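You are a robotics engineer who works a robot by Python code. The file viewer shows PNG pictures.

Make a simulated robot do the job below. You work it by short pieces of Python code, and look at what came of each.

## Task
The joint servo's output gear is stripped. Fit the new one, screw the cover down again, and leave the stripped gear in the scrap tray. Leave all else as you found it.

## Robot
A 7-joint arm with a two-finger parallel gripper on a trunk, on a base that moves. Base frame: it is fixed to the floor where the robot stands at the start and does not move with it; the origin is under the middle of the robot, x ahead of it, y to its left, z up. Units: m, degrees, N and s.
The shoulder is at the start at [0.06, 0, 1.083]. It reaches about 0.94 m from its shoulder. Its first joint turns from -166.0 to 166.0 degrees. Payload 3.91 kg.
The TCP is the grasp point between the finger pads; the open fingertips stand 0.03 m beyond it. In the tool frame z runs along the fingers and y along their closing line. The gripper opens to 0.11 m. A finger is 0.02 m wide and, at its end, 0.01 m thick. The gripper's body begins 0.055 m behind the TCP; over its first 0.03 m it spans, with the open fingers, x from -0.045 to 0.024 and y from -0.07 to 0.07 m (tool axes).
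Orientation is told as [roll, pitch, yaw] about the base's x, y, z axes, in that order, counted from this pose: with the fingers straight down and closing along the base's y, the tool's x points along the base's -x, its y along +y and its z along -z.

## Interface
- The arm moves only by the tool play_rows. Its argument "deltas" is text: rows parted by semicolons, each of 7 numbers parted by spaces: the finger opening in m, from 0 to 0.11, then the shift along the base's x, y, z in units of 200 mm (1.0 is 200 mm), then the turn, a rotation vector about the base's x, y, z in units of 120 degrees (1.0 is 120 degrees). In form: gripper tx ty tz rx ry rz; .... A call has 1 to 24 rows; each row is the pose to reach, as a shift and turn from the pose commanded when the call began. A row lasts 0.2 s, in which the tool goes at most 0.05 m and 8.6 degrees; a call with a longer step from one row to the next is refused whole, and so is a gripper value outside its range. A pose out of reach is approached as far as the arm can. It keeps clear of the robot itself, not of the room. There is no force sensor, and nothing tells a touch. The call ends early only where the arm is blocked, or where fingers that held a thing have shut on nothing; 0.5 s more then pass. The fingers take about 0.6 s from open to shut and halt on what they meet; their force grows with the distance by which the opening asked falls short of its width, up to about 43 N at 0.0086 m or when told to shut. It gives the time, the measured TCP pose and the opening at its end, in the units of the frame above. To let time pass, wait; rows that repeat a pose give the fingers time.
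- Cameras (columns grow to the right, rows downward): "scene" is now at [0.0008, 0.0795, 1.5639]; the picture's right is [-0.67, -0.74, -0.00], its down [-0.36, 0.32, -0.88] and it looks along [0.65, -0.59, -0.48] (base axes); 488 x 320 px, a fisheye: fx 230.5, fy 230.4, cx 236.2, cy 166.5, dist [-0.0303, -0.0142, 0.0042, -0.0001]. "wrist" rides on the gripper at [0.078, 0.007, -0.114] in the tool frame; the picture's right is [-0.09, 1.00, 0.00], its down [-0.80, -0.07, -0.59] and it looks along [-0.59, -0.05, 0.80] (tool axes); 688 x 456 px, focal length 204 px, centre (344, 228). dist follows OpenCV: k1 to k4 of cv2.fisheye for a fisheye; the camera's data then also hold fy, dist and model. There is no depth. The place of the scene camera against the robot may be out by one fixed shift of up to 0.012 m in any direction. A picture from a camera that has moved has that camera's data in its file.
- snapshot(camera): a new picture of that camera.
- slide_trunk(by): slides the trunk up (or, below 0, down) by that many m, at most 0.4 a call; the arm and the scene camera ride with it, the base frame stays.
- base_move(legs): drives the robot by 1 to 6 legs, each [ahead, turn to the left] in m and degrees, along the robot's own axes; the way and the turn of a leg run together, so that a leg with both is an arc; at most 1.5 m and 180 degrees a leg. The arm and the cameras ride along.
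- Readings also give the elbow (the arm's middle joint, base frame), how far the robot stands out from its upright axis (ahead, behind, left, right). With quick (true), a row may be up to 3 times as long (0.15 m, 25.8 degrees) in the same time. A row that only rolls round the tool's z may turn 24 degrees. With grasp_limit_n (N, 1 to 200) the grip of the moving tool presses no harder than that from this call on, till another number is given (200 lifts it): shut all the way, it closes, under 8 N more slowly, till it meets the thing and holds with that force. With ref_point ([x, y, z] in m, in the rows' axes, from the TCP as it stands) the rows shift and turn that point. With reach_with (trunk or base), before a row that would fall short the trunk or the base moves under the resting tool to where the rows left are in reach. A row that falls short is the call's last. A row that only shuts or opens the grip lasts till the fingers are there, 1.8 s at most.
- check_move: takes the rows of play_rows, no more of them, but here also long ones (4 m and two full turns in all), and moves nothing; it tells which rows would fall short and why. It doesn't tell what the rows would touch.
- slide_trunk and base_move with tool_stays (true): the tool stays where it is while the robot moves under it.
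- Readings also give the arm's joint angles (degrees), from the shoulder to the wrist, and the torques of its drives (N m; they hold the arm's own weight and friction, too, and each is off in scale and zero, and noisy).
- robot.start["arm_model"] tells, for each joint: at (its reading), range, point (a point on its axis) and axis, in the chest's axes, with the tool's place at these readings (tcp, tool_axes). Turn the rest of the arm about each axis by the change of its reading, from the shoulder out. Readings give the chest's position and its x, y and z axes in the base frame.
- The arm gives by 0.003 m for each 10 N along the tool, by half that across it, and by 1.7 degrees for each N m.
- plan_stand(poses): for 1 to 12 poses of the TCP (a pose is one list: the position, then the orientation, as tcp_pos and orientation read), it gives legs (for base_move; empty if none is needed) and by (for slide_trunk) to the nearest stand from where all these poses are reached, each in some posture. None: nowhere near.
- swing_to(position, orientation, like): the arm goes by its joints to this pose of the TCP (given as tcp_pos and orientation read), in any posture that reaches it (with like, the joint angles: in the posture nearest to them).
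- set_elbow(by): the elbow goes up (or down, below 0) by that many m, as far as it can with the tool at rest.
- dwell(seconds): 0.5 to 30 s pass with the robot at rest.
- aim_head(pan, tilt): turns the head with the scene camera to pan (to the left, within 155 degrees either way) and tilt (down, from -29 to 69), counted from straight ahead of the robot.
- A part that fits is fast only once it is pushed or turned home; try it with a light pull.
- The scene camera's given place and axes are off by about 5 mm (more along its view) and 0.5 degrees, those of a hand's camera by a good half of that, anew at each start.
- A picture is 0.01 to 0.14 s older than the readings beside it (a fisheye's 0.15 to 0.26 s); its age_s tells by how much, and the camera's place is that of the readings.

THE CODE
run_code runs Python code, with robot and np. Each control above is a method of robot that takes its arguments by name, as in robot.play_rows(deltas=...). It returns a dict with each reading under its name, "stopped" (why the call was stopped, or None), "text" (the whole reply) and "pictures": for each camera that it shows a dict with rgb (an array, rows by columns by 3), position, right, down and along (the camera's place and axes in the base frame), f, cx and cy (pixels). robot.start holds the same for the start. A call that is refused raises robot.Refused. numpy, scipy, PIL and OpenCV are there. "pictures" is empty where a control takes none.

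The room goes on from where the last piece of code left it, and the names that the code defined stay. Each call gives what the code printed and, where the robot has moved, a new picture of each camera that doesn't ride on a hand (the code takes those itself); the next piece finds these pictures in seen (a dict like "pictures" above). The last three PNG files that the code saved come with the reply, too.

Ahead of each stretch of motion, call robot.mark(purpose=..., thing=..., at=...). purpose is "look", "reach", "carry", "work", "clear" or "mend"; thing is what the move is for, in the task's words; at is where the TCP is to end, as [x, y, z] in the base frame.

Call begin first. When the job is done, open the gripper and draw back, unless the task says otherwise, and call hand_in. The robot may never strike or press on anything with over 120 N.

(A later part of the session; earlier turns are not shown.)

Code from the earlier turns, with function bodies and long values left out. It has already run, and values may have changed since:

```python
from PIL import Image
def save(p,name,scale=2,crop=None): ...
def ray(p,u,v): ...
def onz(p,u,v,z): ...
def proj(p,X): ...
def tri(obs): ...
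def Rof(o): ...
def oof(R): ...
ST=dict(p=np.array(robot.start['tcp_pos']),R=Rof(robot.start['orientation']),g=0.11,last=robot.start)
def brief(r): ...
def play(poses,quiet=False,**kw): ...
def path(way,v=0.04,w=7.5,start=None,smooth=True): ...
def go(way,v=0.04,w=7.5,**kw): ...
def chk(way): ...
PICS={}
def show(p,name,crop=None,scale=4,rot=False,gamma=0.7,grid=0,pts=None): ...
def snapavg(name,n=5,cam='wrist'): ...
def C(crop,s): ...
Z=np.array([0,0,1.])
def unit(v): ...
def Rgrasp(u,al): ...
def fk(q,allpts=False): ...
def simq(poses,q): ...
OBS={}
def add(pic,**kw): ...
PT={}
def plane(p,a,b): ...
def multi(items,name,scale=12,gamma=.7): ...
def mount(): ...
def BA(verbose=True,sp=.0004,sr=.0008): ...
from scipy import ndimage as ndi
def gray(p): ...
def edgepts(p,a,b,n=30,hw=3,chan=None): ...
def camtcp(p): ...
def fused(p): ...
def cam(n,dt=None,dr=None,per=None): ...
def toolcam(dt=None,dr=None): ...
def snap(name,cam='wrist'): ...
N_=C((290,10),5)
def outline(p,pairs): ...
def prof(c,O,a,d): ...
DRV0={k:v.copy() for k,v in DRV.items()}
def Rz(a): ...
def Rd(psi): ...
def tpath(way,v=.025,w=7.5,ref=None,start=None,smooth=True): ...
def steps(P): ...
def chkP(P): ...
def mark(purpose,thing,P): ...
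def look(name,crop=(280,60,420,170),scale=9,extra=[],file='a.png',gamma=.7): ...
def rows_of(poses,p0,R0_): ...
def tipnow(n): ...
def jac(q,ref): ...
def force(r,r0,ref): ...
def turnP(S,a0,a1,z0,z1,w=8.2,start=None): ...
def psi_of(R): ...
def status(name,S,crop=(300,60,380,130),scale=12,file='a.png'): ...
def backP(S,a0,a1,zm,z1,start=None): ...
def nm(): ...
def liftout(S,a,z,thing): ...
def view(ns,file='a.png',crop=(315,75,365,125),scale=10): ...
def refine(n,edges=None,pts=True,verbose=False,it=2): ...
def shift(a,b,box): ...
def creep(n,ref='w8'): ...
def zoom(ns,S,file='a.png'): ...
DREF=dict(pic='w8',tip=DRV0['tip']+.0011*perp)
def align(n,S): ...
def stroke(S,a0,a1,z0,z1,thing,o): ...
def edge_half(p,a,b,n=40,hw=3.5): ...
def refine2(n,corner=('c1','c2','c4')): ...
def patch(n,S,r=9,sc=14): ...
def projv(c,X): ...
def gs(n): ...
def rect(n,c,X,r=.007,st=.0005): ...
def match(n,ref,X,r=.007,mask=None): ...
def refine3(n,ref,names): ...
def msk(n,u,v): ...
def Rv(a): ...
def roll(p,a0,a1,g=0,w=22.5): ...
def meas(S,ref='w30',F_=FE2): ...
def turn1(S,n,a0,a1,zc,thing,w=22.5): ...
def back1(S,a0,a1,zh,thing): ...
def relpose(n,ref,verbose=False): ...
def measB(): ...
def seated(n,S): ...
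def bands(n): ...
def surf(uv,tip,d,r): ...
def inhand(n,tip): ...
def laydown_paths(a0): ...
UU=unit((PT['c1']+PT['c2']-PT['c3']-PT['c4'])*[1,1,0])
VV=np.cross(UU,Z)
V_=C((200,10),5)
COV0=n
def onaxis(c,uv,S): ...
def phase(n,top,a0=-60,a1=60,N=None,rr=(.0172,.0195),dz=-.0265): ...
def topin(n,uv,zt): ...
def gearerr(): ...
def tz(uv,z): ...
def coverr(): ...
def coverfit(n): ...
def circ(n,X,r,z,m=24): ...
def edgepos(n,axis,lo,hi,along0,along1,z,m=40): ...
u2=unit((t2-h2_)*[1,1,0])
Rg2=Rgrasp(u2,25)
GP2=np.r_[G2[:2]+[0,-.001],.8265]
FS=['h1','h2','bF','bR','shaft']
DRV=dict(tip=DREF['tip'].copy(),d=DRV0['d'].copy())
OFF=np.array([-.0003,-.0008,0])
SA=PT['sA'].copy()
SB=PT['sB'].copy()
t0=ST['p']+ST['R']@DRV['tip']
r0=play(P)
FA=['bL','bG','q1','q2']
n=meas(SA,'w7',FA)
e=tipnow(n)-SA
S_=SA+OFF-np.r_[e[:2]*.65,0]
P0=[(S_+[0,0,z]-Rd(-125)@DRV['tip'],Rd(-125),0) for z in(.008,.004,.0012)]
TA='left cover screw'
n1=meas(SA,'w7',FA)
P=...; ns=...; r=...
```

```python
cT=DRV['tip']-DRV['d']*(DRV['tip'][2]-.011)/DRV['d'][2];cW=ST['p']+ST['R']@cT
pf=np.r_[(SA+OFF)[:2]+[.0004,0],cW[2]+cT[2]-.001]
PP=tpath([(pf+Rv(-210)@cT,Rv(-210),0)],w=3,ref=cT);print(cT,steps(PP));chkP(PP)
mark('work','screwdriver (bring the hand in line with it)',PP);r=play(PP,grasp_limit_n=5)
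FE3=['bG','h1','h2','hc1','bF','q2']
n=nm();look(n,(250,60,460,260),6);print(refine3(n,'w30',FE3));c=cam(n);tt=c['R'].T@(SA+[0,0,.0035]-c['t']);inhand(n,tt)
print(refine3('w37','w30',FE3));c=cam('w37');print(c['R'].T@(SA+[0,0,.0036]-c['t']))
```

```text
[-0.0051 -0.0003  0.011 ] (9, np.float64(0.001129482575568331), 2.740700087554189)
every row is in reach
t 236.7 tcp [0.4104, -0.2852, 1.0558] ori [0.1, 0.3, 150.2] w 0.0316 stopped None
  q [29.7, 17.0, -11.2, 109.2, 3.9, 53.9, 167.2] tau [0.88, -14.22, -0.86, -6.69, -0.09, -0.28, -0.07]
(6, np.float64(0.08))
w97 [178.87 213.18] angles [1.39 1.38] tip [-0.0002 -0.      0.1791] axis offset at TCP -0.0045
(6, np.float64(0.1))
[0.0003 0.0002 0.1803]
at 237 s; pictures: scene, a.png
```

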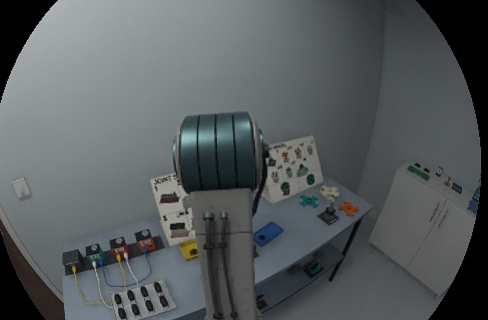

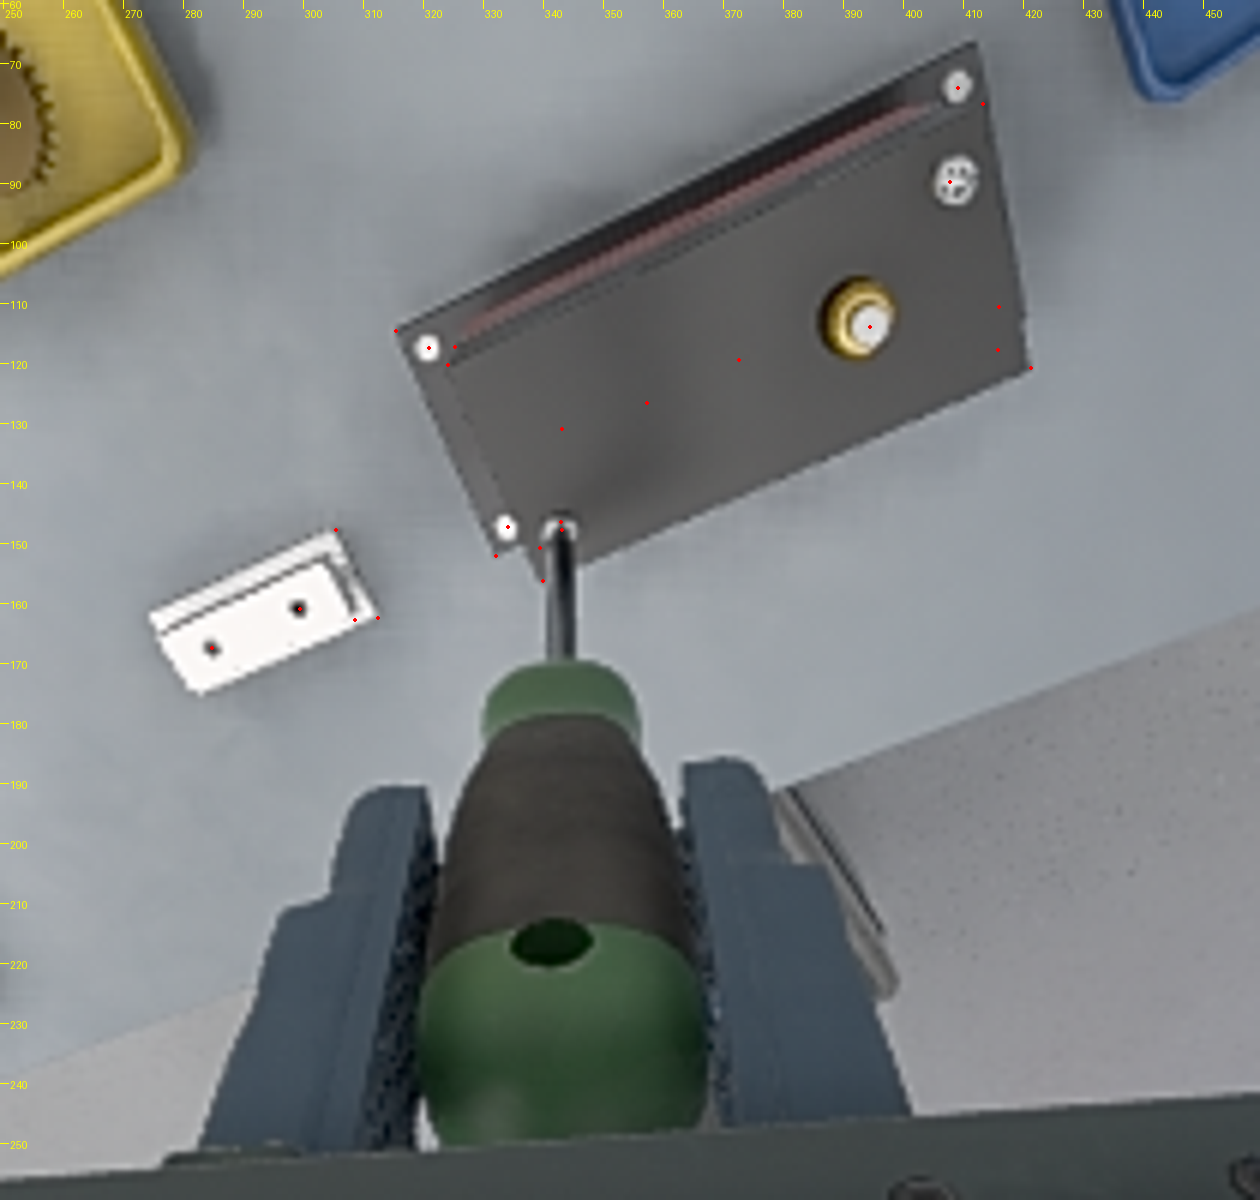

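```python
LT=.1791;DRV=dict(tip=np.array([0,0,LT]),d=Z.copy());OFF=np.array([0,-.0007,0]);REFA=n
def measA(): return meas(SA,REFA,FE3)
P=[(ST['p'],Rv(-210),0),(ST['p']-[0,0,.001],Rv(-213),0)];mark('work',TA,P);r=play(P,grasp_limit_n=200);EA=[measA()]
ns=[]
for zc in(.0003,-.0005):
    back1(SA,-213,147,zc+.009,TA);n=measA();r=turn1(SA,n,147,-213,zc,TA);EA+=[measA()];d=relpose(EA[-1],EA[-2]);ns+=[EA[-1]]
    if not seated(EA[-1],SA) or r['stopped'] or d[2]>-.0005 or abs(r['joint torques'][6])>.35: break
view([n]+ns,crop=(330,130,360,165),scale=17);print(shift(REFA,ns[-1],(325,200,362,225)))
```

```text
t 237.4 tcp [0.4102, -0.2855, 1.0558] ori [0.1, 0.3, 147.1] w 0.0314 stopped None
  q [29.3, 17.0, -11.7, 109.2, 4.2, 53.9, 169.8] tau [0.52, -12.74, -0.87, -5.93, 0.01, -0.29, -0.04]
w98 (6, np.float64(0.06)) tip-S raw [ 0.4 -0.2  2.7] refined [ 0.3 -0.   3.6] cmd [ 0.1 -0.8  2.3]
t 241.4 tcp [0.4123, -0.2847, 1.0628] ori [0.0, 0.1, 147.0] w 0.0313 stopped None
  q [83.1, 25.1, 55.4, 108.4, -24.1, 59.1, -164.4] tau [0.54, -13.02, 2.55, -6.73, 0.04, -0.11, -0.03]
w99 (6, np.float64(0.06)) tip-S raw [0.6 0.8 9.9] refined [ 0.4  0.6 10. ] cmd [ 0.  -0.7  9.3]
t 245.8 tcp [0.41, -0.2852, 1.0564] ori [0.2, 0.2, 147.5] w 0.0313 stopped None
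  q [26.4, 17.4, -15.2, 109.2, 5.5, 53.9, 168.4] tau [0.68, -12.02, -0.99, -5.2, 0.06, -0.28, -0.09]
w100 (6, np.float64(0.07)) tip-S raw [-0.7  0.2  3.7] refined [0.1 0.1 3.1] cmd [-0.1 -0.9  0.3]
w100 vs w98 166 res 0.074 tip moved mm [-0.15  0.14 -0.73]
t 249.7 tcp [0.411, -0.288, 1.0608] ori [-0.3, 0.3, 147.0] w 0.0313 stopped None
  q [80.8, 23.8, 51.7, 108.6, -21.7, 57.8, -166.7] tau [0.61, -12.49, 2.43, -6.87, 0.11, -0.1, -0.03]
w101 (6, np.float64(0.07)) tip-S raw [ 1.  -0.2  8.3] refined [ 1.3 -0.2  8.3] cmd [ 0.  -0.7  8.5]
t 254.1 tcp [0.411, -0.2863, 1.0546] ori [-0.1, 0.3, 147.2] w 0.0313 stopped None
  q [25.5, 17.5, -16.3, 109.3, 6.1, 53.8, 168.1] tau [0.6, -11.58, -0.82, -5.29, 0.09, -0.35, -0.13]
w102 (6, np.float64(0.07)) tip-S raw [0.4 0.8 2.4] refined [0.1 0.2 2.3] cmd [-0.5 -0.6 -0.5]
w102 vs w100 180 res 0.068 tip moved mm [ 0.02  0.12 -0.7 ]
[ 0.03 -0.09]
at 254 s; pictures: scene, a.png
```

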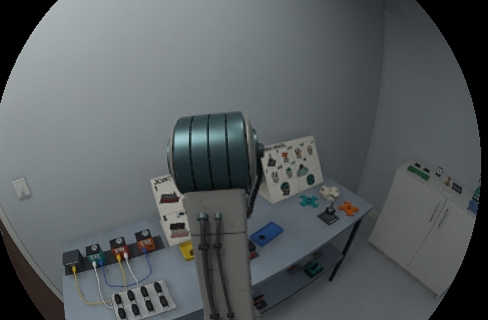

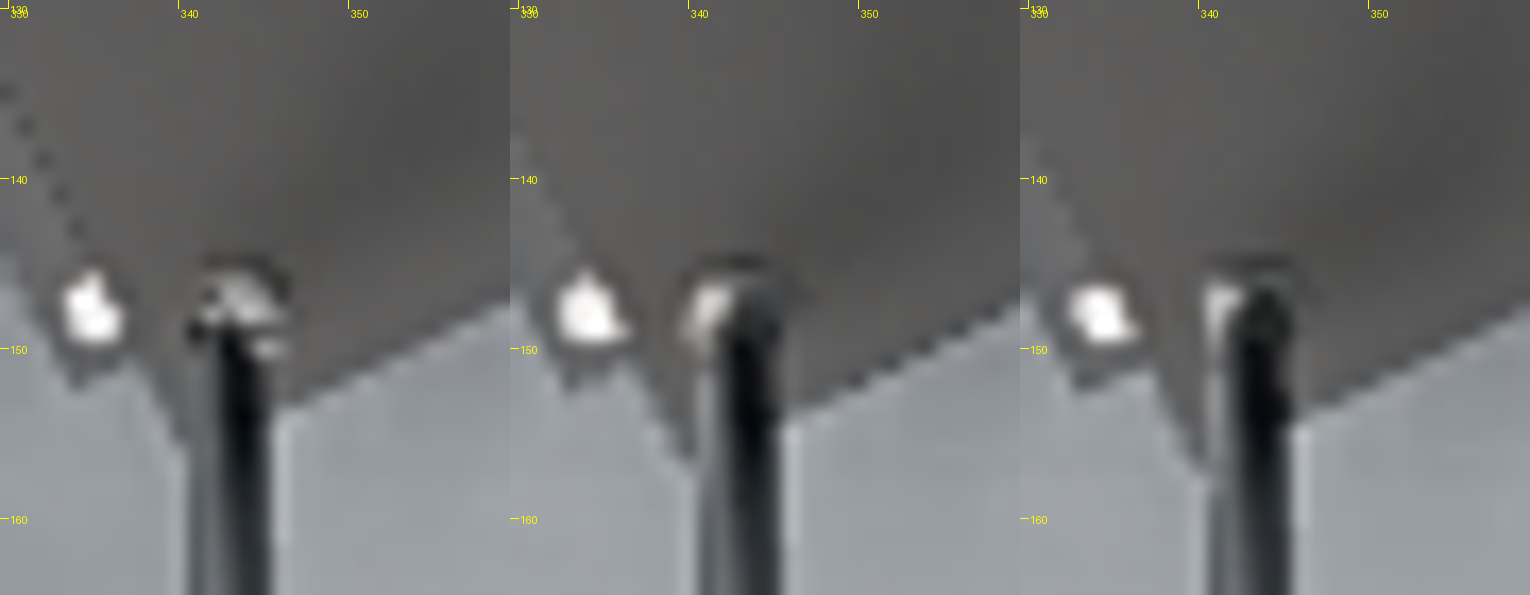

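```python
ns=[]
for zc in(-.0013,-.0021):
    back1(SA,-213,147,zc+.009,TA);n=measA();r=turn1(SA,n,147,-213,zc,TA);EA+=[measA()];d=relpose(EA[-1],EA[-2]);ns+=[EA[-1]]
    if not seated(EA[-1],SA) or r['stopped'] or d[2]>-.0005 or abs(r['joint torques'][6])>.35: break
relpose(EA[-1],EA[0])
view([n]+ns,crop=(330,130,360,165),scale=17);print(shift(REFA,ns[-1],(325,200,362,225)))
```

```text
t 258.1 tcp [0.412, -0.2853, 1.0573] ori [0.1, 0.1, 147.1] w 0.0313 stopped None
  q [77.7, 22.7, 47.8, 108.6, -20.0, 57.2, -168.2] tau [0.8, -12.87, 2.06, -6.78, 0.08, -0.18, -0.03]
w103 (6, np.float64(0.07)) tip-S raw [0.9 0.6 6.5] refined [0.6 0.4 6.6] cmd [ 0.  -0.7  7.7]
t 262.5 tcp [0.4114, -0.2867, 1.0532] ori [0.1, 0.0, 147.2] w 0.0313 stopped None
  q [22.6, 17.9, -19.7, 109.1, 7.2, 54.0, 167.0] tau [0.46, -12.28, -0.92, -4.73, -0.02, -0.09, -0.02]
w104 (6, np.float64(0.08)) tip-S raw [0.2 0.  1.6] refined [ 0.2 -0.   1.5] cmd [-0.2 -0.9 -1.3]
w104 vs w102 185 res 0.075 tip moved mm [ 0.14 -0.1  -0.68]
t 266.6 tcp [0.4107, -0.2864, 1.0575] ori [-0.2, 0.0, 147.1] w 0.0313 stopped None
  q [75.7, 21.9, 44.8, 108.7, -18.1, 56.8, -170.0] tau [0.64, -12.84, 1.89, -6.96, 0.11, -0.17, -0.03]
w105 (6, np.float64(0.1)) tip-S raw [-0.3  1.1  6.3] refined [-0.5  0.8  6.3] cmd [ 0.  -0.7  6.9]
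t 271.0 tcp [0.4128, -0.2868, 1.0523] ori [0.1, -0.3, 147.1] w 0.0313 stopped None
  q [21.0, 18.5, -21.8, 108.8, 8.2, 54.4, 166.3] tau [0.68, -12.17, -1.07, -5.3, 0.13, -0.61, -0.01]
w106 (6, np.float64(0.05)) tip-S raw [0.2 0.4 1. ] refined [0.2 0.2 0.8] cmd [ 0.2 -1.  -2.1]
w106 vs w104 189 res 0.081 tip moved mm [ 0.02  0.07 -0.74]
w106 vs w98 166 res 0.112 tip moved mm [ 0.06  0.26 -2.86]
[-0.1  -0.11]
at 271 s; pictures: scene, a.png
```

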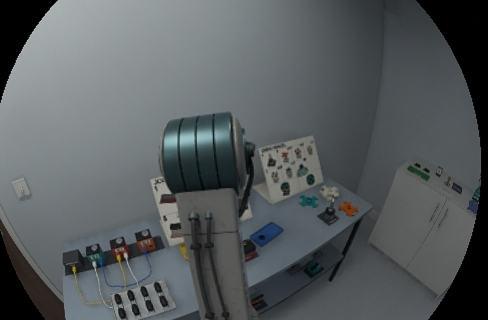

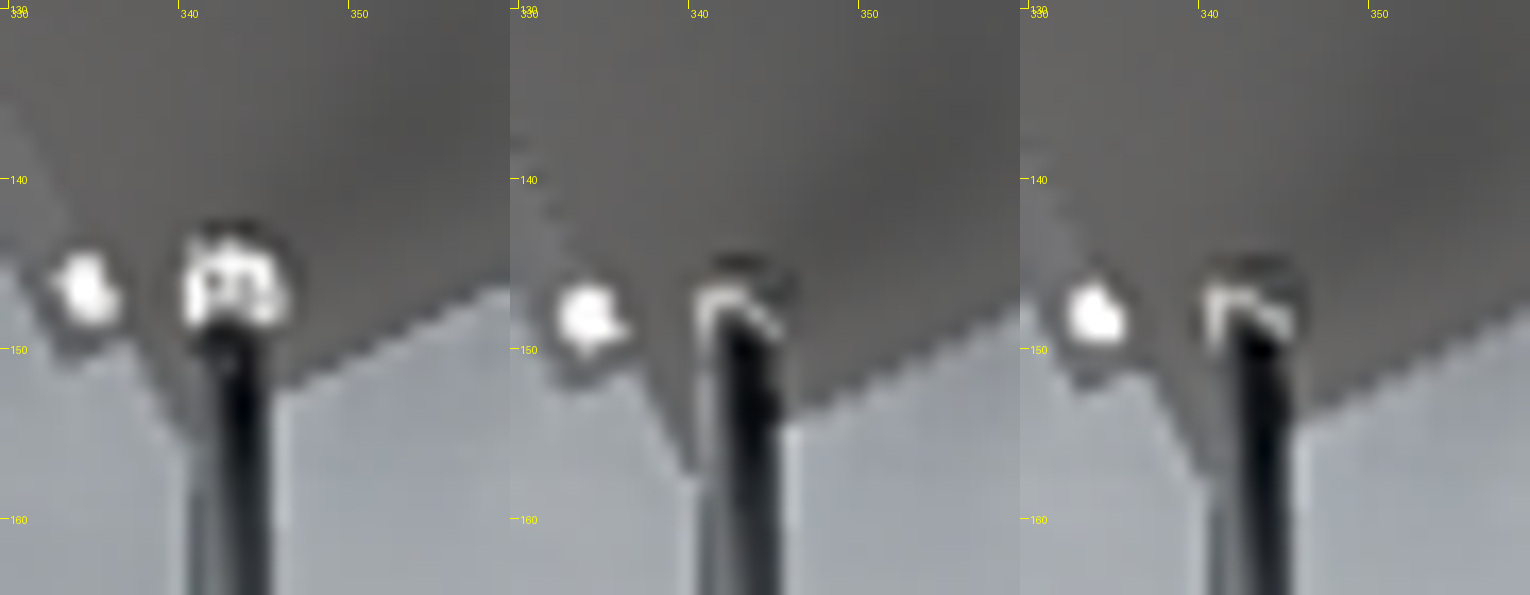

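```python
def snug(a,aend,S,thing,step=20,lim=.25):
    while a>aend:
        a1=max(a-step,aend);P=[(ST['p'],Rv((a+a1)/2),0),(ST['p'],Rv(a1),0)];mark('work',thing,P);r=play(P,quiet=True);a=a1
        print(a,'tau7',r['joint torques'][6],'tau2',r['joint torques'][1],'yaw err',round((r['orientation'][2]-a+180)%360-180,1),'z',round(1e3*(r['tcp_pos'][2]-LT-S[2]),1),'w',r['width'])
        if r['stopped'] or r['joint torques'][6]>lim: break
    return a
zc=-.004
back1(SA,-213,147,.006,TA);n=measA();r=turn1(SA,n,147,-83,zc,TA);a=-83
if r['joint torques'][6]<.2: a=snug(a,-213,SA,TA,step=26,lim=.2)
n=nm();look(n,(290,110,400,260),7)
```

```text
t 275.2 tcp [0.4112, -0.2857, 1.0583] ori [0.1, 0.3, 146.9] w 0.0313 stopped None
  q [72.7, 20.8, 41.0, 109.0, -16.5, 55.8, -171.2] tau [0.9, -13.36, 1.97, -6.79, -0.07, -0.2, -0.15]
w107 (6, np.float64(0.08)) tip-S raw [ 0.3 -0.4  6.4] refined [0.2 0.1 5.8] cmd [ 0.  -0.7  6. ]
t 278.4 tcp [0.4119, -0.2858, 1.0532] ori [-0.1, 0.1, -82.7] w 0.0313 stopped None
  q [36.1, 17.4, -3.6, 109.0, 1.3, 53.8, 42.3] tau [0.53, -10.74, -0.31, -4.06, 0.21, -0.42, -0.11]
-109 tau7 -0.04 tau2 -10.35 yaw err 0.2 z 1.0 w 0.0313
-135 tau7 0.03 tau2 -10.41 yaw err 0.4 z 0.9 w 0.0313
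-161 tau7 0.19 tau2 -9.71 yaw err 0.8 z -0.3 w 0.0313
-187 tau7 0.58 tau2 -9.87 yaw err 1.2 z -0.3 w 0.0313
at 281 s; pictures: scene, a.png
```

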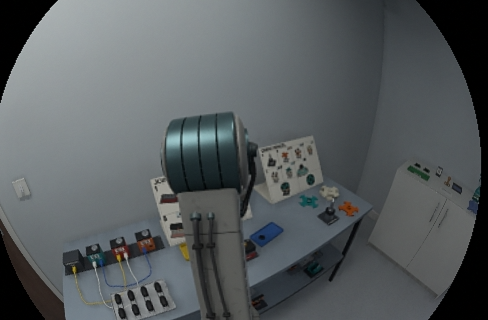

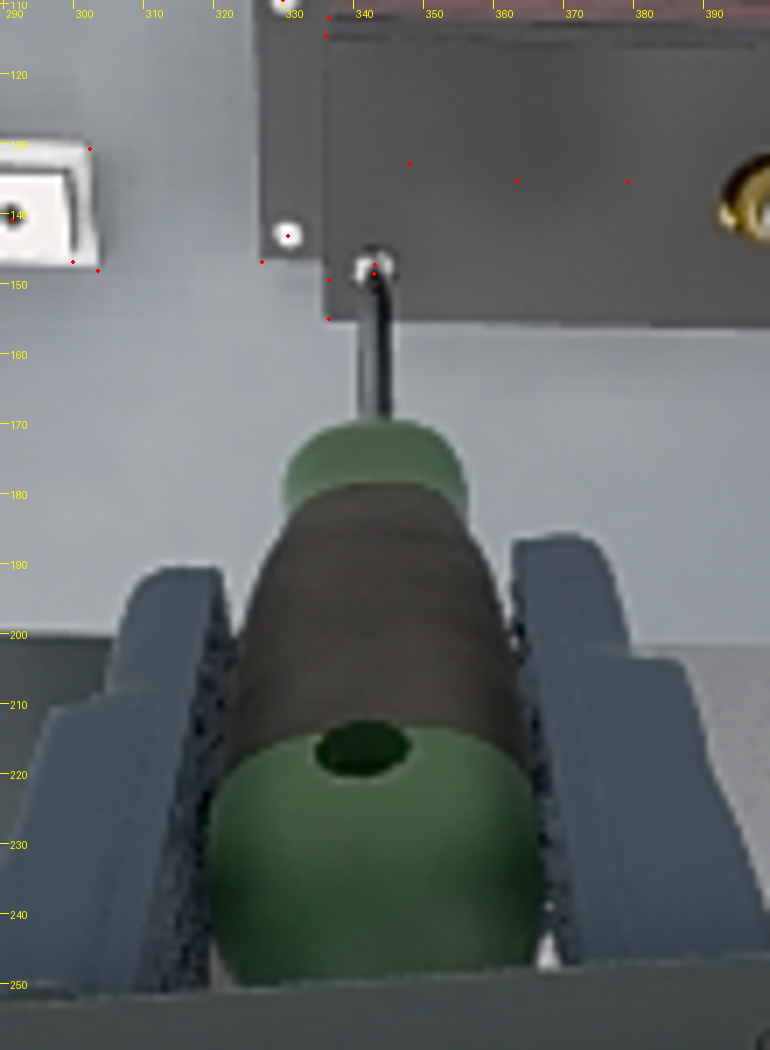

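```python
def headimg(n,X,r=.006,N=200):
    s=np.linspace(-r,r,N);xx,yy=np.meshgrid(s,s);Pp=X+xx.ravel()[:,None]*VV-yy.ravel()[:,None]*UU;u_,v_=projv(cam(n),Pp)
    a=ndi.map_coordinates(gray(PICS[n]),[v_,u_],order=3).reshape(xx.shape);return a
def ang4(a,N=200,r=.006):
    s=np.linspace(-r,r,N);xx,yy=np.meshgrid(s,s);rr=np.hypot(xx,yy);th=np.arctan2(-yy,xx);m=(rr>.001)&(rr<.0024);F4=np.mean((a[m]-a[m].mean())*np.exp(4j*th[m]));return round(np.degrees(np.angle(F4))/4),round(abs(F4),1)
def at(n,uv,z): return onz(cam(n),*uv,z)
items=[('w1',at('w1',OBS['w1','sA'],.8731)),('w3',at('w3',OBS['w3','sA'],.8731)),('w7',at('w7',OBS['w7','sA'],.8731)),('w6',at('w6',OBS['w6','sA'],.8731)),(COV0,at(COV0,V_(545,687),.8775)),('w52',at('w52',N_(659,41),.8775)),
('w1',at('w1',OBS['w1','sB'],.8731)),('w4',at('w4',OBS['w4','sB'],.8731)),('w5',at('w5',OBS['w5','sB'],.8731)),('w6',at('w6',OBS['w6','sB'],.8731)),('w30',at('w30',OBS['w30','sB'],.8731)),('w52',at('w52',N_(1123,328),.8775))]
ims=[]
for k,X in items:
    a_=headimg(k,X);print(k,ang4(a_));ims.append((255*((a_-a_.min())/(a_.max()-a_.min()))**.8).astype(np.uint8))
Image.fromarray(np.vstack([np.hstack(ims[:6]),np.hstack(ims[6:])])).resize((1560,520)).save('a.png')
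```

```text
w1 (10, np.float64(2.9))
w3 (-5, np.float64(5.4))
w7 (3, np.float64(4.6))
w6 (-27, np.float64(6.0))
w55 (2, np.float64(3.1))
w52 (0, np.float64(4.3))
w1 (-16, np.float64(1.1))
w4 (31, np.float64(3.1))
w5 (44, np.float64(8.6))
w6 (-44, np.float64(1.9))
w30 (1, np.float64(4.8))
w52 (10, np.float64(8.6))
at 281 s; pictures: a.png
```

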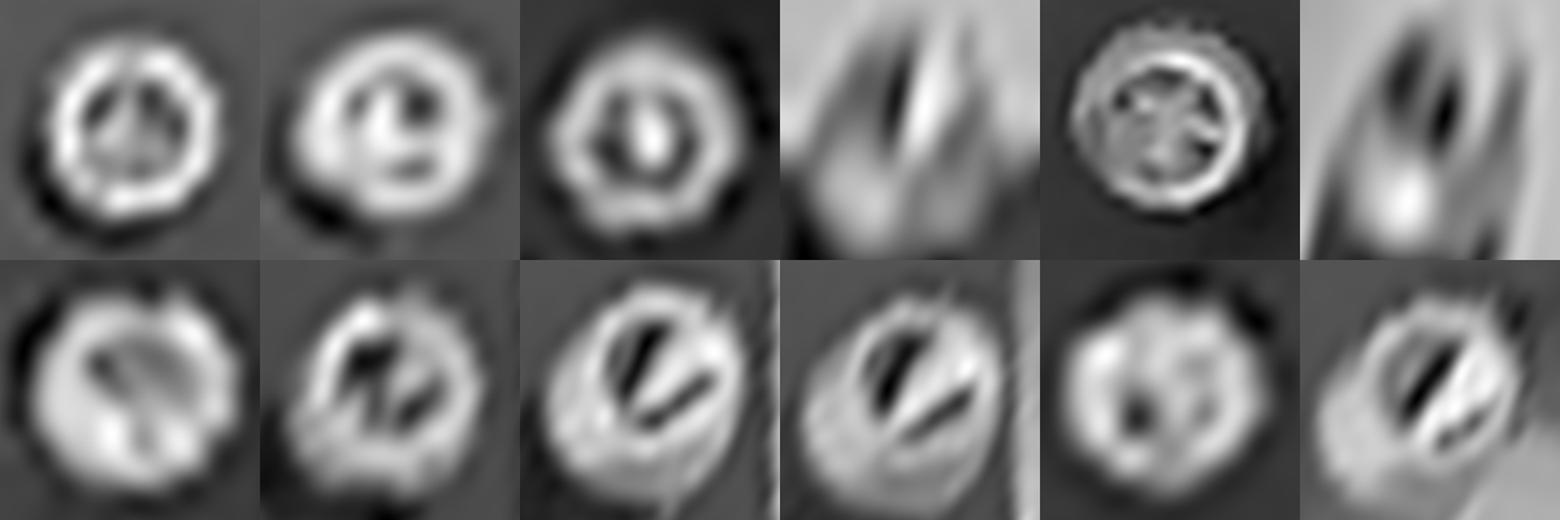

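```python
P=[(ST['p']-[0,0,.001],Rv(-192),0),(ST['p']-[0,0,.001],Rv(-196),0)];mark('work',TA,P);r=play(P);a=-196
n=nm();snapavg(n);print(shift(REFA,n,(330,208,354,224)))
if r['joint torques'][6]<.85 and r['joint torques'][6]>.5: a=snug(a,-205,SA,TA,step=9,lim=.85)
n=nm();look(n,(290,110,400,260),7);print(shift(REFA,n,(330,208,354,224)))
```

```text
t 282.1 tcp [0.4105, -0.2855, 1.0519] ori [0.0, 0.3, 165.1] w 0.0313 stopped None
  q [20.0, 18.4, -23.1, 109.4, 9.0, 53.7, 147.6] tau [0.94, -9.14, -1.51, -3.19, 0.32, -0.48, 0.74]
[-0.11 -0.11]
-205 tau7 0.89 tau2 -9.56 yaw err 1.3 z -0.3 w 0.0313
[-0.21 -0.13]
at 283 s; pictures: scene, a.png
```

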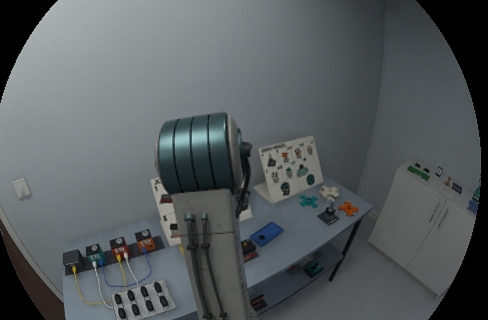

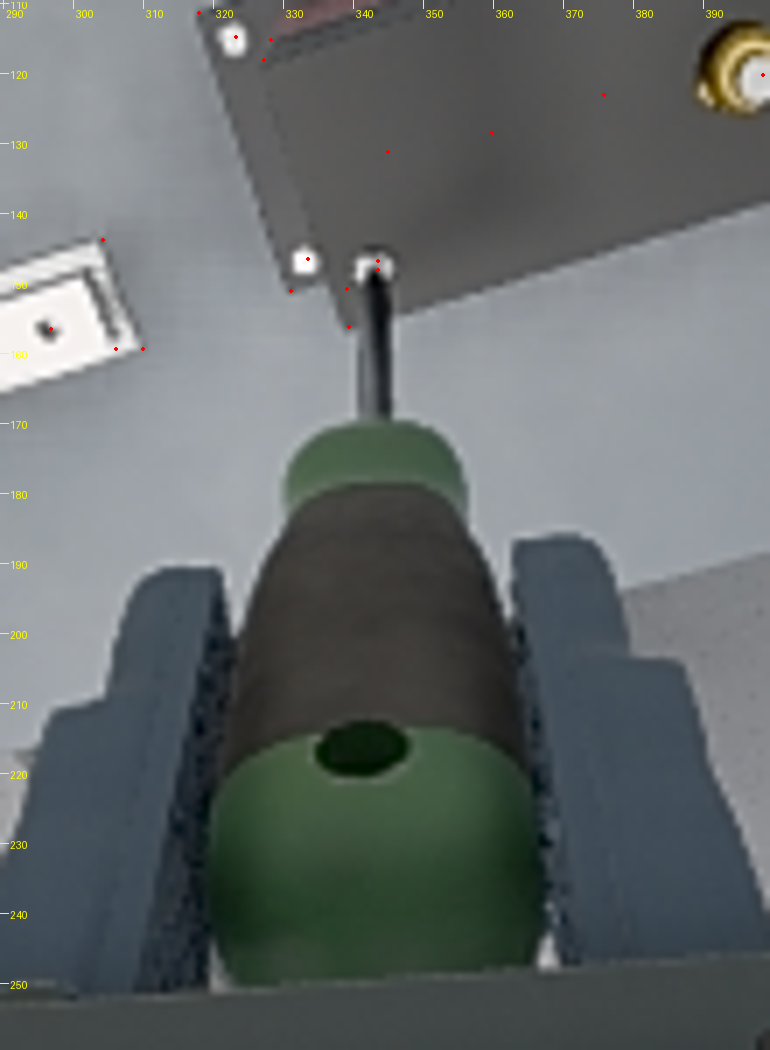

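```python
up=np.array([0,0,LT]);OFFA=OFF.copy();OFF=np.array([.0001,-.0012,0]);T='right cover screw'
P=[(ST['p'],Rv(-202.5),0)]
P+=path([(ST['p']+[0,0,.01],Rv(-202.5),0),(SA+OFFA+up+[0,0,.028],Rv(-197),0),(SB+OFF+up+[0,0,.028],Rv(-168),0),(SB+OFF+up+[0,0,.011],Rv(-163),0)],v=.03,w=8.3,start=P[-1])
P=P+roll(P[-1][0],-163,140);print(steps(P),[np.round(p-up-SA,3) for p,R,g in P[:9]])
mark('reach',T,P);r=play(P)
FB=['bF','bR','bG','h1','h2','q2']
n=measB();multi([(PICS[k],(290,125,370,205)) for k in('w38',n)],'a.png',9)
```

```text
(23, np.float64(0.026656502010413672), 21.64445138585743) [array([-0.   , -0.001, -0.005]), array([-0.   , -0.001,  0.008]), array([ 0.001, -0.008,  0.028]), array([ 0.003, -0.034,  0.028]), array([ 0.006, -0.061,  0.028]), array([ 0.008, -0.087,  0.028]), array([ 0.01 , -0.105,  0.02 ]), array([ 0.01 , -0.105,  0.011]), array([ 0.01 , -0.105,  0.011])]
t 287.8 tcp [0.4219, -0.3917, 1.0641] ori [-0.3, 0.1, 140.1] w 0.0313 stopped None
  q [80.3, 35.0, 48.3, 91.6, -27.7, 66.0, -165.7] tau [0.49, -17.36, 3.51, -6.81, 0.09, -0.07, -0.03]
w111 (6, np.float64(0.07)) tip-S raw [ 1.6  0.3 11.4] refined [ 1.3  1.  11.3] cmd [ 0.1 -1.2 11. ]
at 288 s; pictures: scene, a.png
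```

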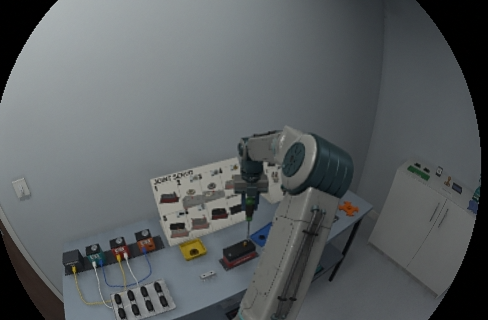

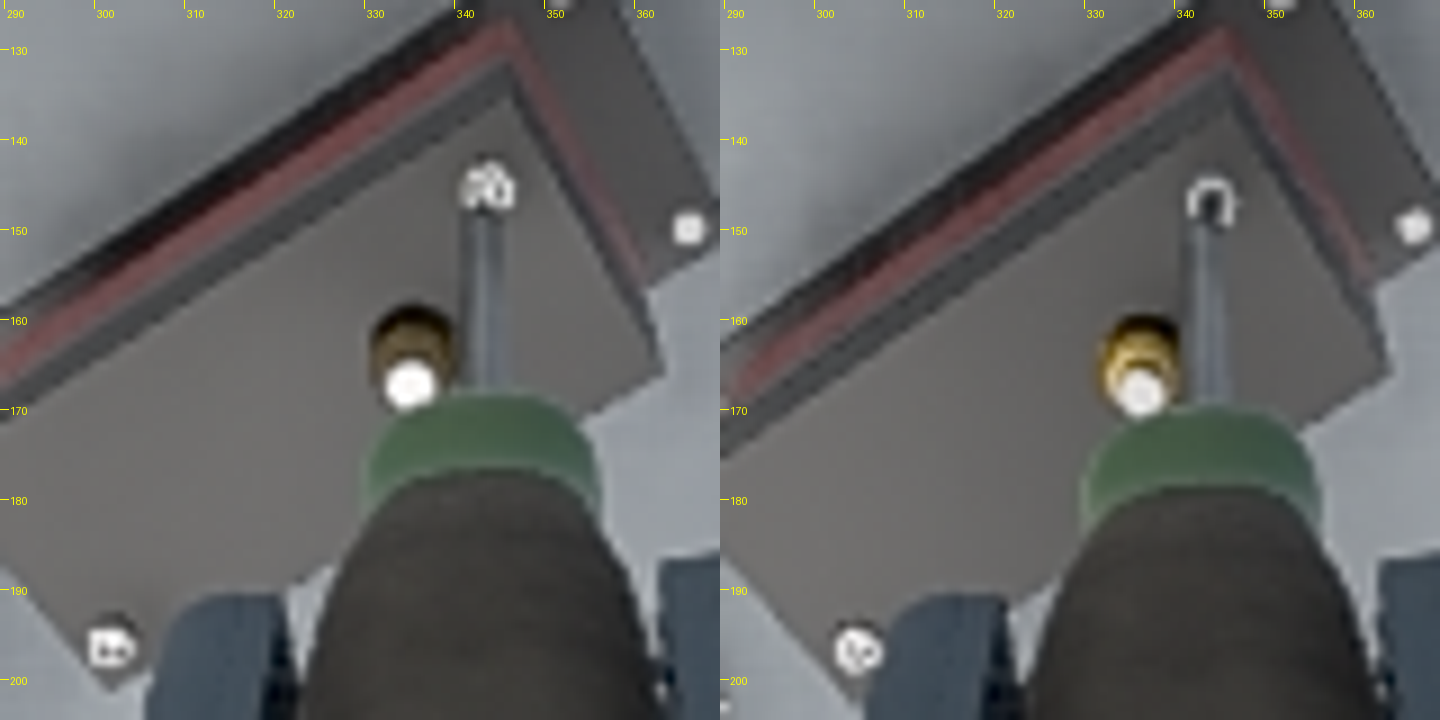

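```python
DRV['tip']=np.array([0,.0005,LT]);OFF=np.array([-.0002,-.0014,0])
r=turn1(SB,n,140,-220,.0005,T);EB=[measB()];ns=[EB[-1]]
if seated(EB[-1],SB) and not r['stopped'] and abs(r['joint torques'][6])<.3:
  for zc in(-.0003,-.0011,-.0019):
    back1(SB,-220,140,zc+.0095,T);n=measB();r=turn1(SB,n,140,-220,zc,T);EB+=[measB()];d=relpose(EB[-1],EB[-2]);ns+=[EB[-1]]
    if not seated(EB[-1],SB) or r['stopped'] or d[2]>-.0005 or abs(r['joint torques'][6])>.3: break
view(ns,crop=(330,130,360,165),scale=13);print(shift(REFA,ns[-1],(325,200,362,225)))
```

```text
t 292.1 tcp [0.4214, -0.3917, 1.0552] ori [-0.2, 0.4, 140.4] w 0.0313 stopped None
  q [25.2, 30.6, -31.2, 92.5, 17.8, 61.6, 158.5] tau [0.7, -13.53, -2.11, -5.04, -0.08, -0.19, -0.12]
w112 (6, np.float64(0.11)) tip-S raw [ 0.8 -1.2  3.6] refined [ 0.2 -0.5  3.8] cmd [-0.8 -1.9  0.5]
t 296.0 tcp [0.4204, -0.3904, 1.0607] ori [-0.1, 0.1, 140.1] w 0.0313 stopped None
  q [79.0, 34.2, 45.9, 91.9, -26.4, 65.2, -166.9] tau [1.16, -16.85, 3.47, -6.6, -0.05, -0.15, -0.05]
w113 (6, np.float64(0.09)) tip-S raw [-0.7 -0.6  9.2] refined [-0.2 -0.2  9.2] cmd [-0.5 -1.8  9.2]
t 300.3 tcp [0.4204, -0.3899, 1.0556] ori [-0.1, 0.4, 140.5] w 0.0313 stopped None
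  q [24.1, 30.8, -32.6, 92.7, 18.5, 61.5, 157.8] tau [0.59, -13.84, -2.08, -4.63, -0.03, -0.29, -0.01]
w114 (6, np.float64(0.06)) tip-S raw [0.2 0.3 3.1] refined [ 0.1 -0.4  2.7] cmd [-0.4 -1.7 -0.3]
w114 vs w112 165 res 0.052 tip moved mm [-0.05  0.06 -0.83]
t 304.4 tcp [0.4204, -0.39, 1.06] ori [0.1, 0.3, 140.2] w 0.0313 stopped None
  q [78.2, 33.5, 44.5, 92.4, -25.5, 64.4, -167.6] tau [1.04, -17.53, 3.38, -6.77, -0.07, -0.25, -0.06]
w115 (6, np.float64(0.1)) tip-S raw [-0.6 -1.   7.7] refined [-0.7 -0.3  8.2] cmd [-0.5 -1.8  8.4]
t 308.9 tcp [0.4197, -0.3889, 1.0539] ori [0.0, 0.3, 140.5] w 0.0313 stopped None
  q [22.9, 31.4, -34.3, 92.6, 19.5, 61.8, 157.2] tau [1.11, -14.28, -2.19, -4.9, 0.16, -0.26, -0.13]
w116 (6, np.float64(0.06)) tip-S raw [-0.3  0.1  1.9] refined [ 0.1 -0.3  1.9] cmd [-0.2 -1.7 -1.1]
w116 vs w114 173 res 0.048 tip moved mm [ 0.1  -0.03 -0.52]
t 313.0 tcp [0.4207, -0.3897, 1.0587] ori [0.3, 0.0, 140.1] w 0.0313 stopped None
  q [76.5, 33.2, 42.0, 91.9, -24.2, 64.3, -168.6] tau [1.12, -17.33, 3.16, -6.97, -0.07, -0.06, -0.1]
w117 (6, np.float64(0.13)) tip-S raw [-1.  -0.9  7.6] refined [-0.5 -0.4  7.7] cmd [-0.5 -1.8  7.6]
t 317.3 tcp [0.4215, -0.3907, 1.0529] ori [-0.1, 0.3, 140.3] w 0.0313 stopped None
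  q [21.8, 31.9, -36.2, 92.5, 20.9, 62.3, 155.9] tau [0.72, -13.62, -2.44, -4.61, -0.01, 0.08, -0.1]
w118 (6, np.float64(0.09)) tip-S raw [ 0.1 -1.1  1.3] refined [-0.  -0.4  1.2] cmd [-0.3 -1.6 -1.9]
w118 vs w116 151 res 0.056 tip moved mm [ 0.09 -0.06 -0.69]
[-0.22 -0.48]
at 317 s; pictures: scene, a.png
```

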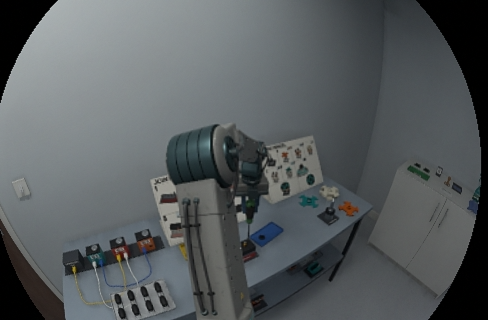

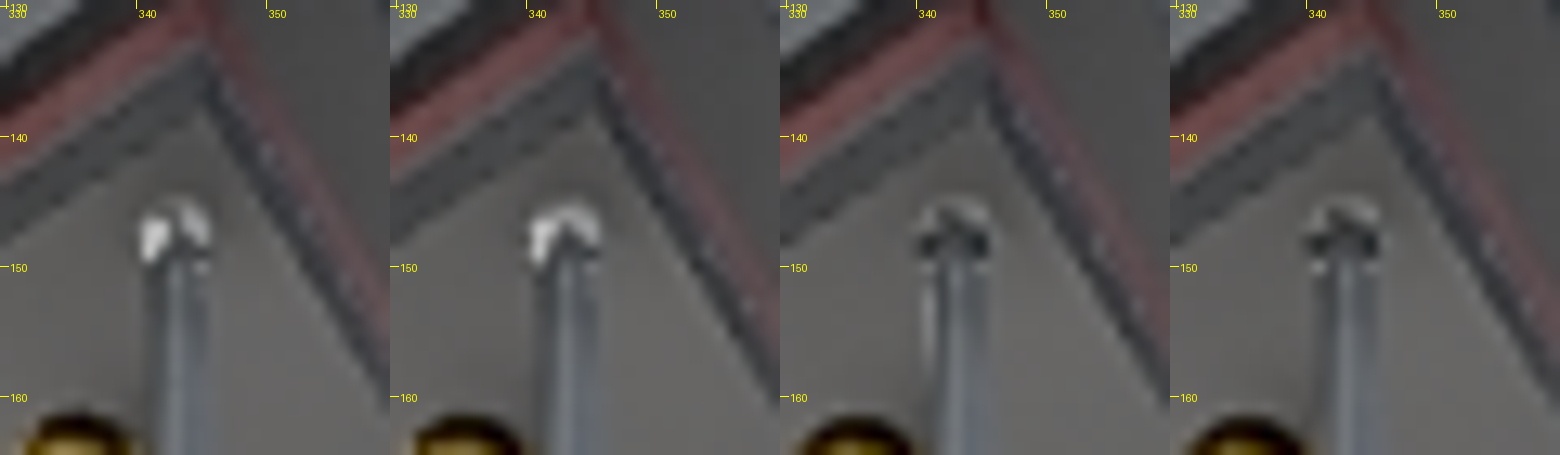

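```python
back1(SB,-220,140,.007,T);n=measB();r=turn1(SB,n,140,-140,-.0038,T);a=-140
if r['joint torques'][6]<.2: a=snug(a,-228,SB,T,step=30,lim=.2)
n=nm();look(n,(290,110,400,260),7)
```

```text
t 321.3 tcp [0.4214, -0.3906, 1.0596] ori [0.1, -0.1, 140.2] w 0.0313 stopped None
  q [75.7, 32.8, 40.6, 92.0, -23.2, 63.9, -169.3] tau [0.86, -16.78, 3.12, -6.9, 0.09, -0.11, -0.1]
w119 (6, np.float64(0.12)) tip-S raw [-0.7 -0.8  7.3] refined [-0.4 -0.2  7.2] cmd [-0.5 -1.8  7. ]
t 325.3 tcp [0.4209, -0.3894, 1.0524] ori [0.4, 0.1, -140.0] w 0.0313 stopped None
  q [32.6, 28.9, -20.2, 92.6, 11.3, 60.2, 83.9] tau [0.46, -12.63, -1.33, -4.71, 0.12, -0.14, -0.04]
-170 tau7 -0.03 tau2 -13.02 yaw err 0.1 z 0.2 w 0.0313
-200 tau7 -0.06 tau2 -12.84 yaw err 0.3 z 0.1 w 0.0313
-228 tau7 -0.03 tau2 -12.76 yaw err 0.2 z 0.1 w 0.0313
at 328 s; pictures: scene, a.png
```

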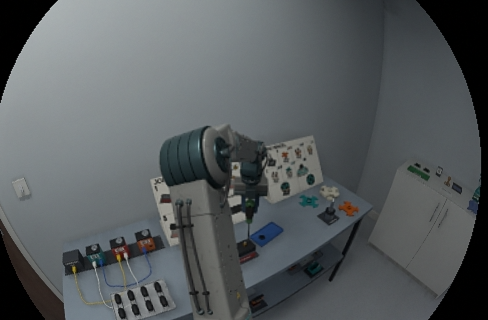

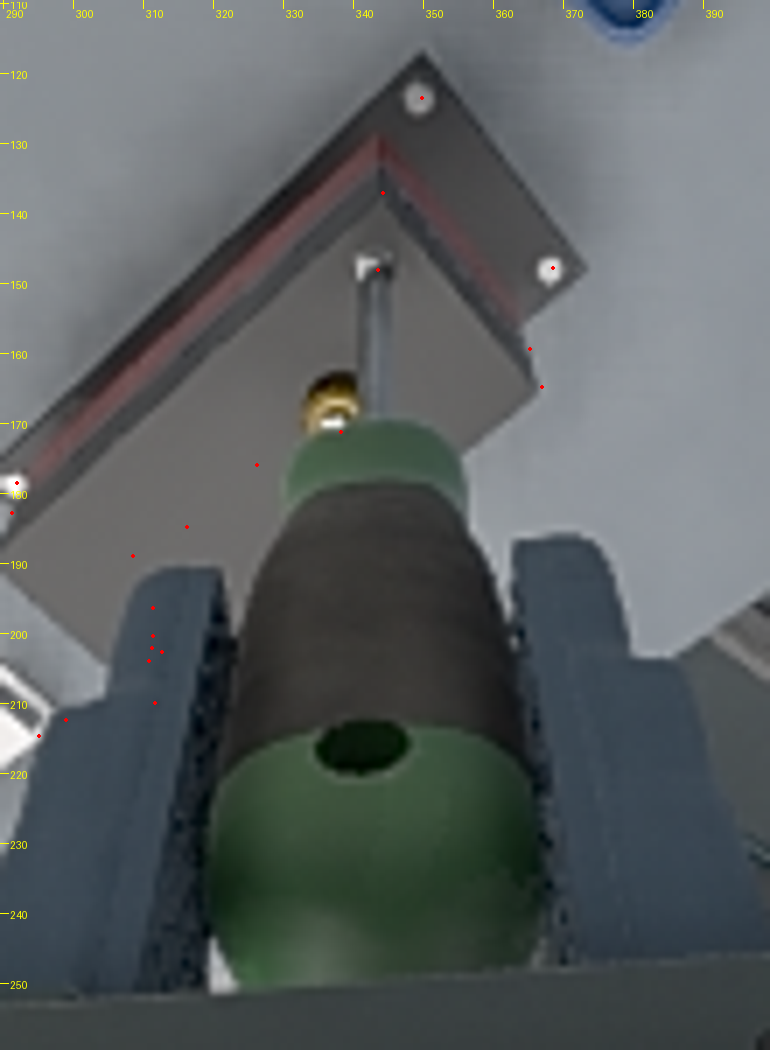

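```python
pd=ST['p'].copy();ph=pd+[0,0,.0105]
P=[(ph,Rv(-228),0)]+roll(ph,-228,45)+[(pd+[0,0,.005],Rv(45),0),(pd-[0,0,.0005],Rv(45),0)];mark('work',T,P);r=play(P)
n=nm();status(n,SB,(325,130,360,170),20,'b.png')
if seated(n,SB): a=snug(45,-200,SB,T,step=26,lim=.15)
n=nm();look(n,(290,110,400,260),7)
```

```text
t 331.6 tcp [0.4209, -0.3892, 1.0523] ori [-0.3, 0.2, 45.2] w 0.0313 stopped None
  q [59.9, 28.7, 17.5, 92.6, -9.7, 60.0, -84.8] tau [0.56, -12.6, 0.44, -3.88, 0.04, 0.18, -0.13]
w121 tip-S mm [-0.4 -0.1  0.7] rot err [-0.28 -0.08  0.27]
19 tau7 0.33 tau2 -12.53 yaw err 0.7 z 0.1 w 0.0313
at 333 s; pictures: scene, b.png, a.png
```

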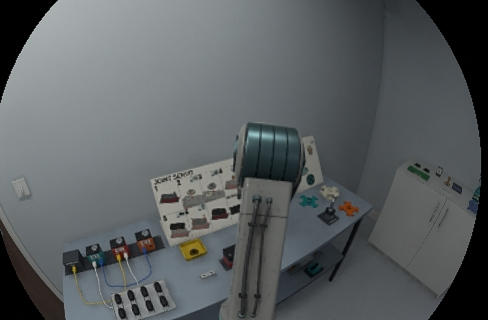

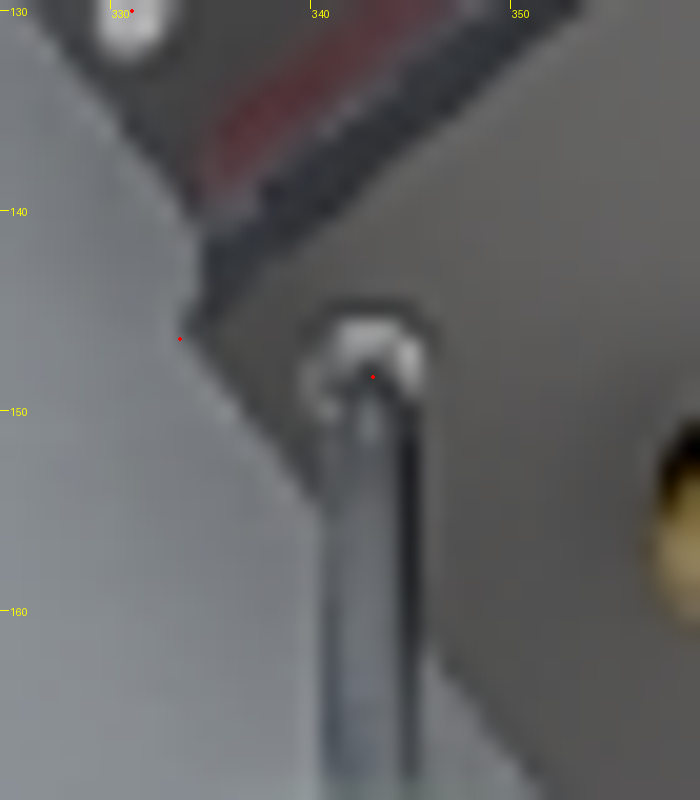

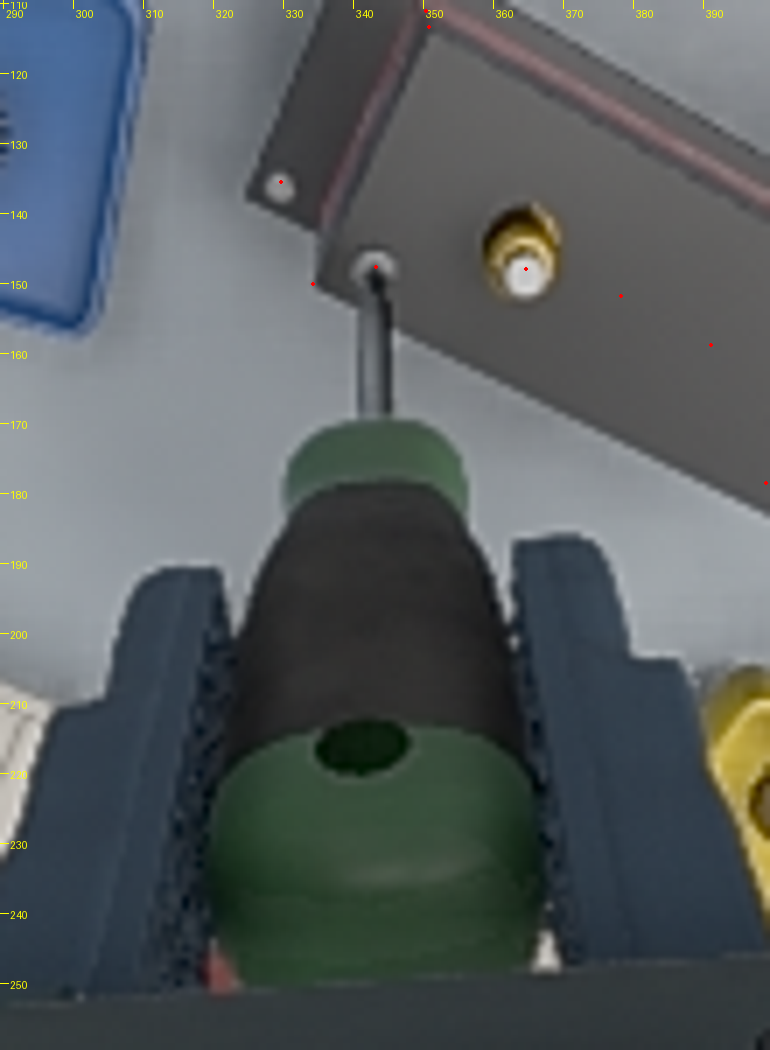

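```python
P=[(ST['p']-[0,0,.0007],Rv(8),0),(ST['p']-[0,0,.0007],Rv(-3),0)];mark('work',T,P);r=play(P);a=-3
if .4<r['joint torques'][6]<.82: a=snug(a,-15,SB,T,step=12,lim=.82)
n=nm();look(n,(290,110,400,260),7);print(shift(REFA,n,(330,208,354,224)))
```

```text
t 333.4 tcp [0.4213, -0.3897, 1.0523] ori [-0.1, 0.0, -1.6] w 0.0313 stopped None
  q [52.2, 28.1, 6.9, 92.3, -3.7, 59.9, -42.7] tau [1.03, -11.96, -0.41, -3.22, 0.28, -0.41, 0.63]
-15 tau7 0.73 tau2 -11.94 yaw err 1.2 z 1.3 w 0.0313
[-0.14 -0.44]
at 334 s; pictures: scene, a.png
```

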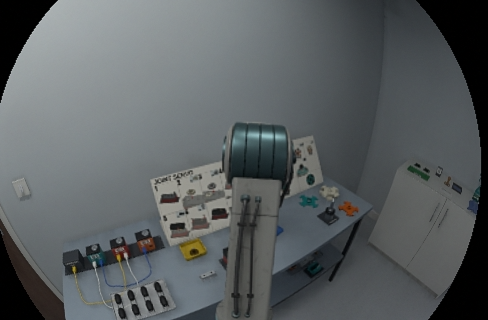

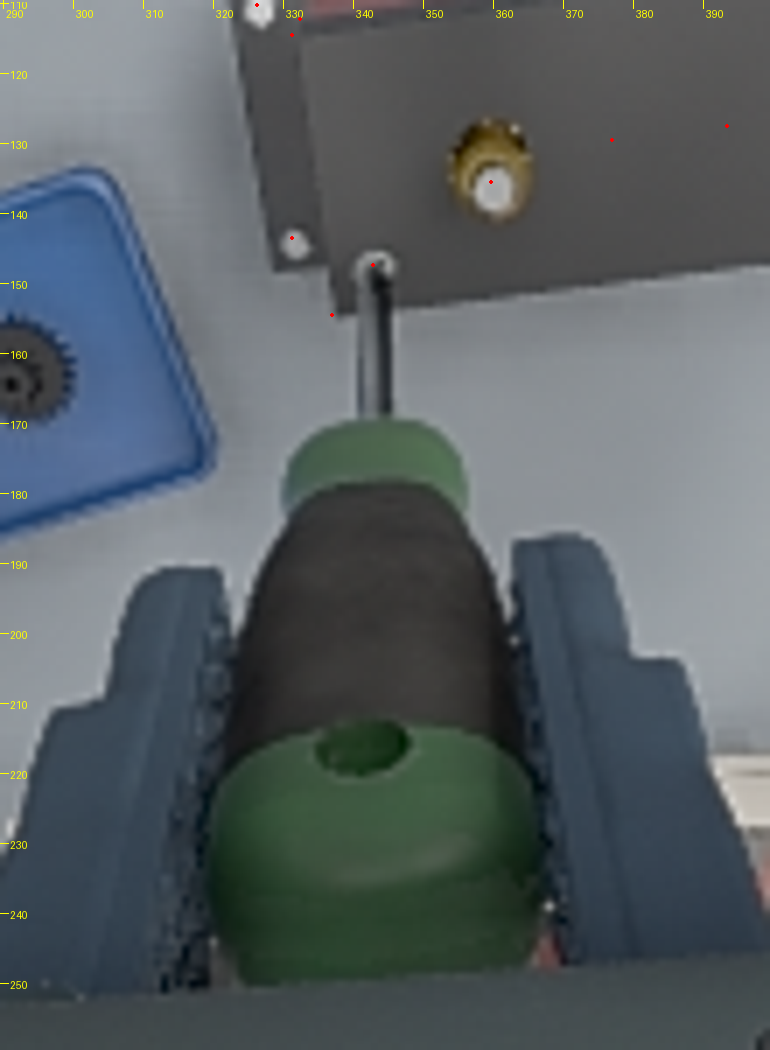

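```python
a=snug(a,-24,SB,T,step=9,lim=2)
if ST['last']['joint torques'][6]>.6:
    p=SB+OFF+up+[0,0,-.002];P0=[(p,Rv(-21),0)];mark('work',T,P0);play(P0)
    cT=np.array([0,0,.007]);cW=p+Rv(-21)@cT
    DRV=dict(tip=DRV['tip'],d=np.array([np.sin(np.radians(20)),0,np.cos(np.radians(20))]))
    PP=tpath([(cW+[0,0,.0003],Rd(-21),0)],w=3,ref=cT);print(steps(PP));chkP(PP)
    mark('work','screwdriver (slant the hand to lay it down)',PP);r=play(PP,grasp_limit_n=5)
    n=nm();look(n,(250,60,460,260),6);c=cam(n);tt=c['R'].T@(SB-c['t']);DRV=dict(tip=tt,d=inhand(n,tt))
```

```text
-24 tau7 0.84 tau2 -11.35 yaw err 1.4 z 0.5 w 0.0313
t 335.5 tcp [0.4198, -0.3915, 1.0527] ori [0.0, -0.2, -21.0] w 0.0313 stopped None
  q [50.7, 27.8, 4.6, 92.6, -2.4, 59.6, -24.3] tau [1.07, -14.25, 0.14, -5.43, -0.13, -0.15, -0.08]
(8, np.float64(0.00035712877711423154), 2.919923098956938)
every row is in reach
t 337.5 tcp [0.4186, -0.3895, 1.0497] ori [-0.1, -20.0, -20.9] w 0.0319 stopped None
  q [59.7, 20.6, 10.4, 107.2, 10.3, 35.6, -37.1] tau [0.98, -15.19, 0.55, -7.36, 0.15, -0.58, -0.11]
w124 [165.09 224.07] angles [21.15 21.29] tip [0.0581 0.0008 0.1675] axis offset at TCP -0.0067
at 337 s; pictures: scene, a.png
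```

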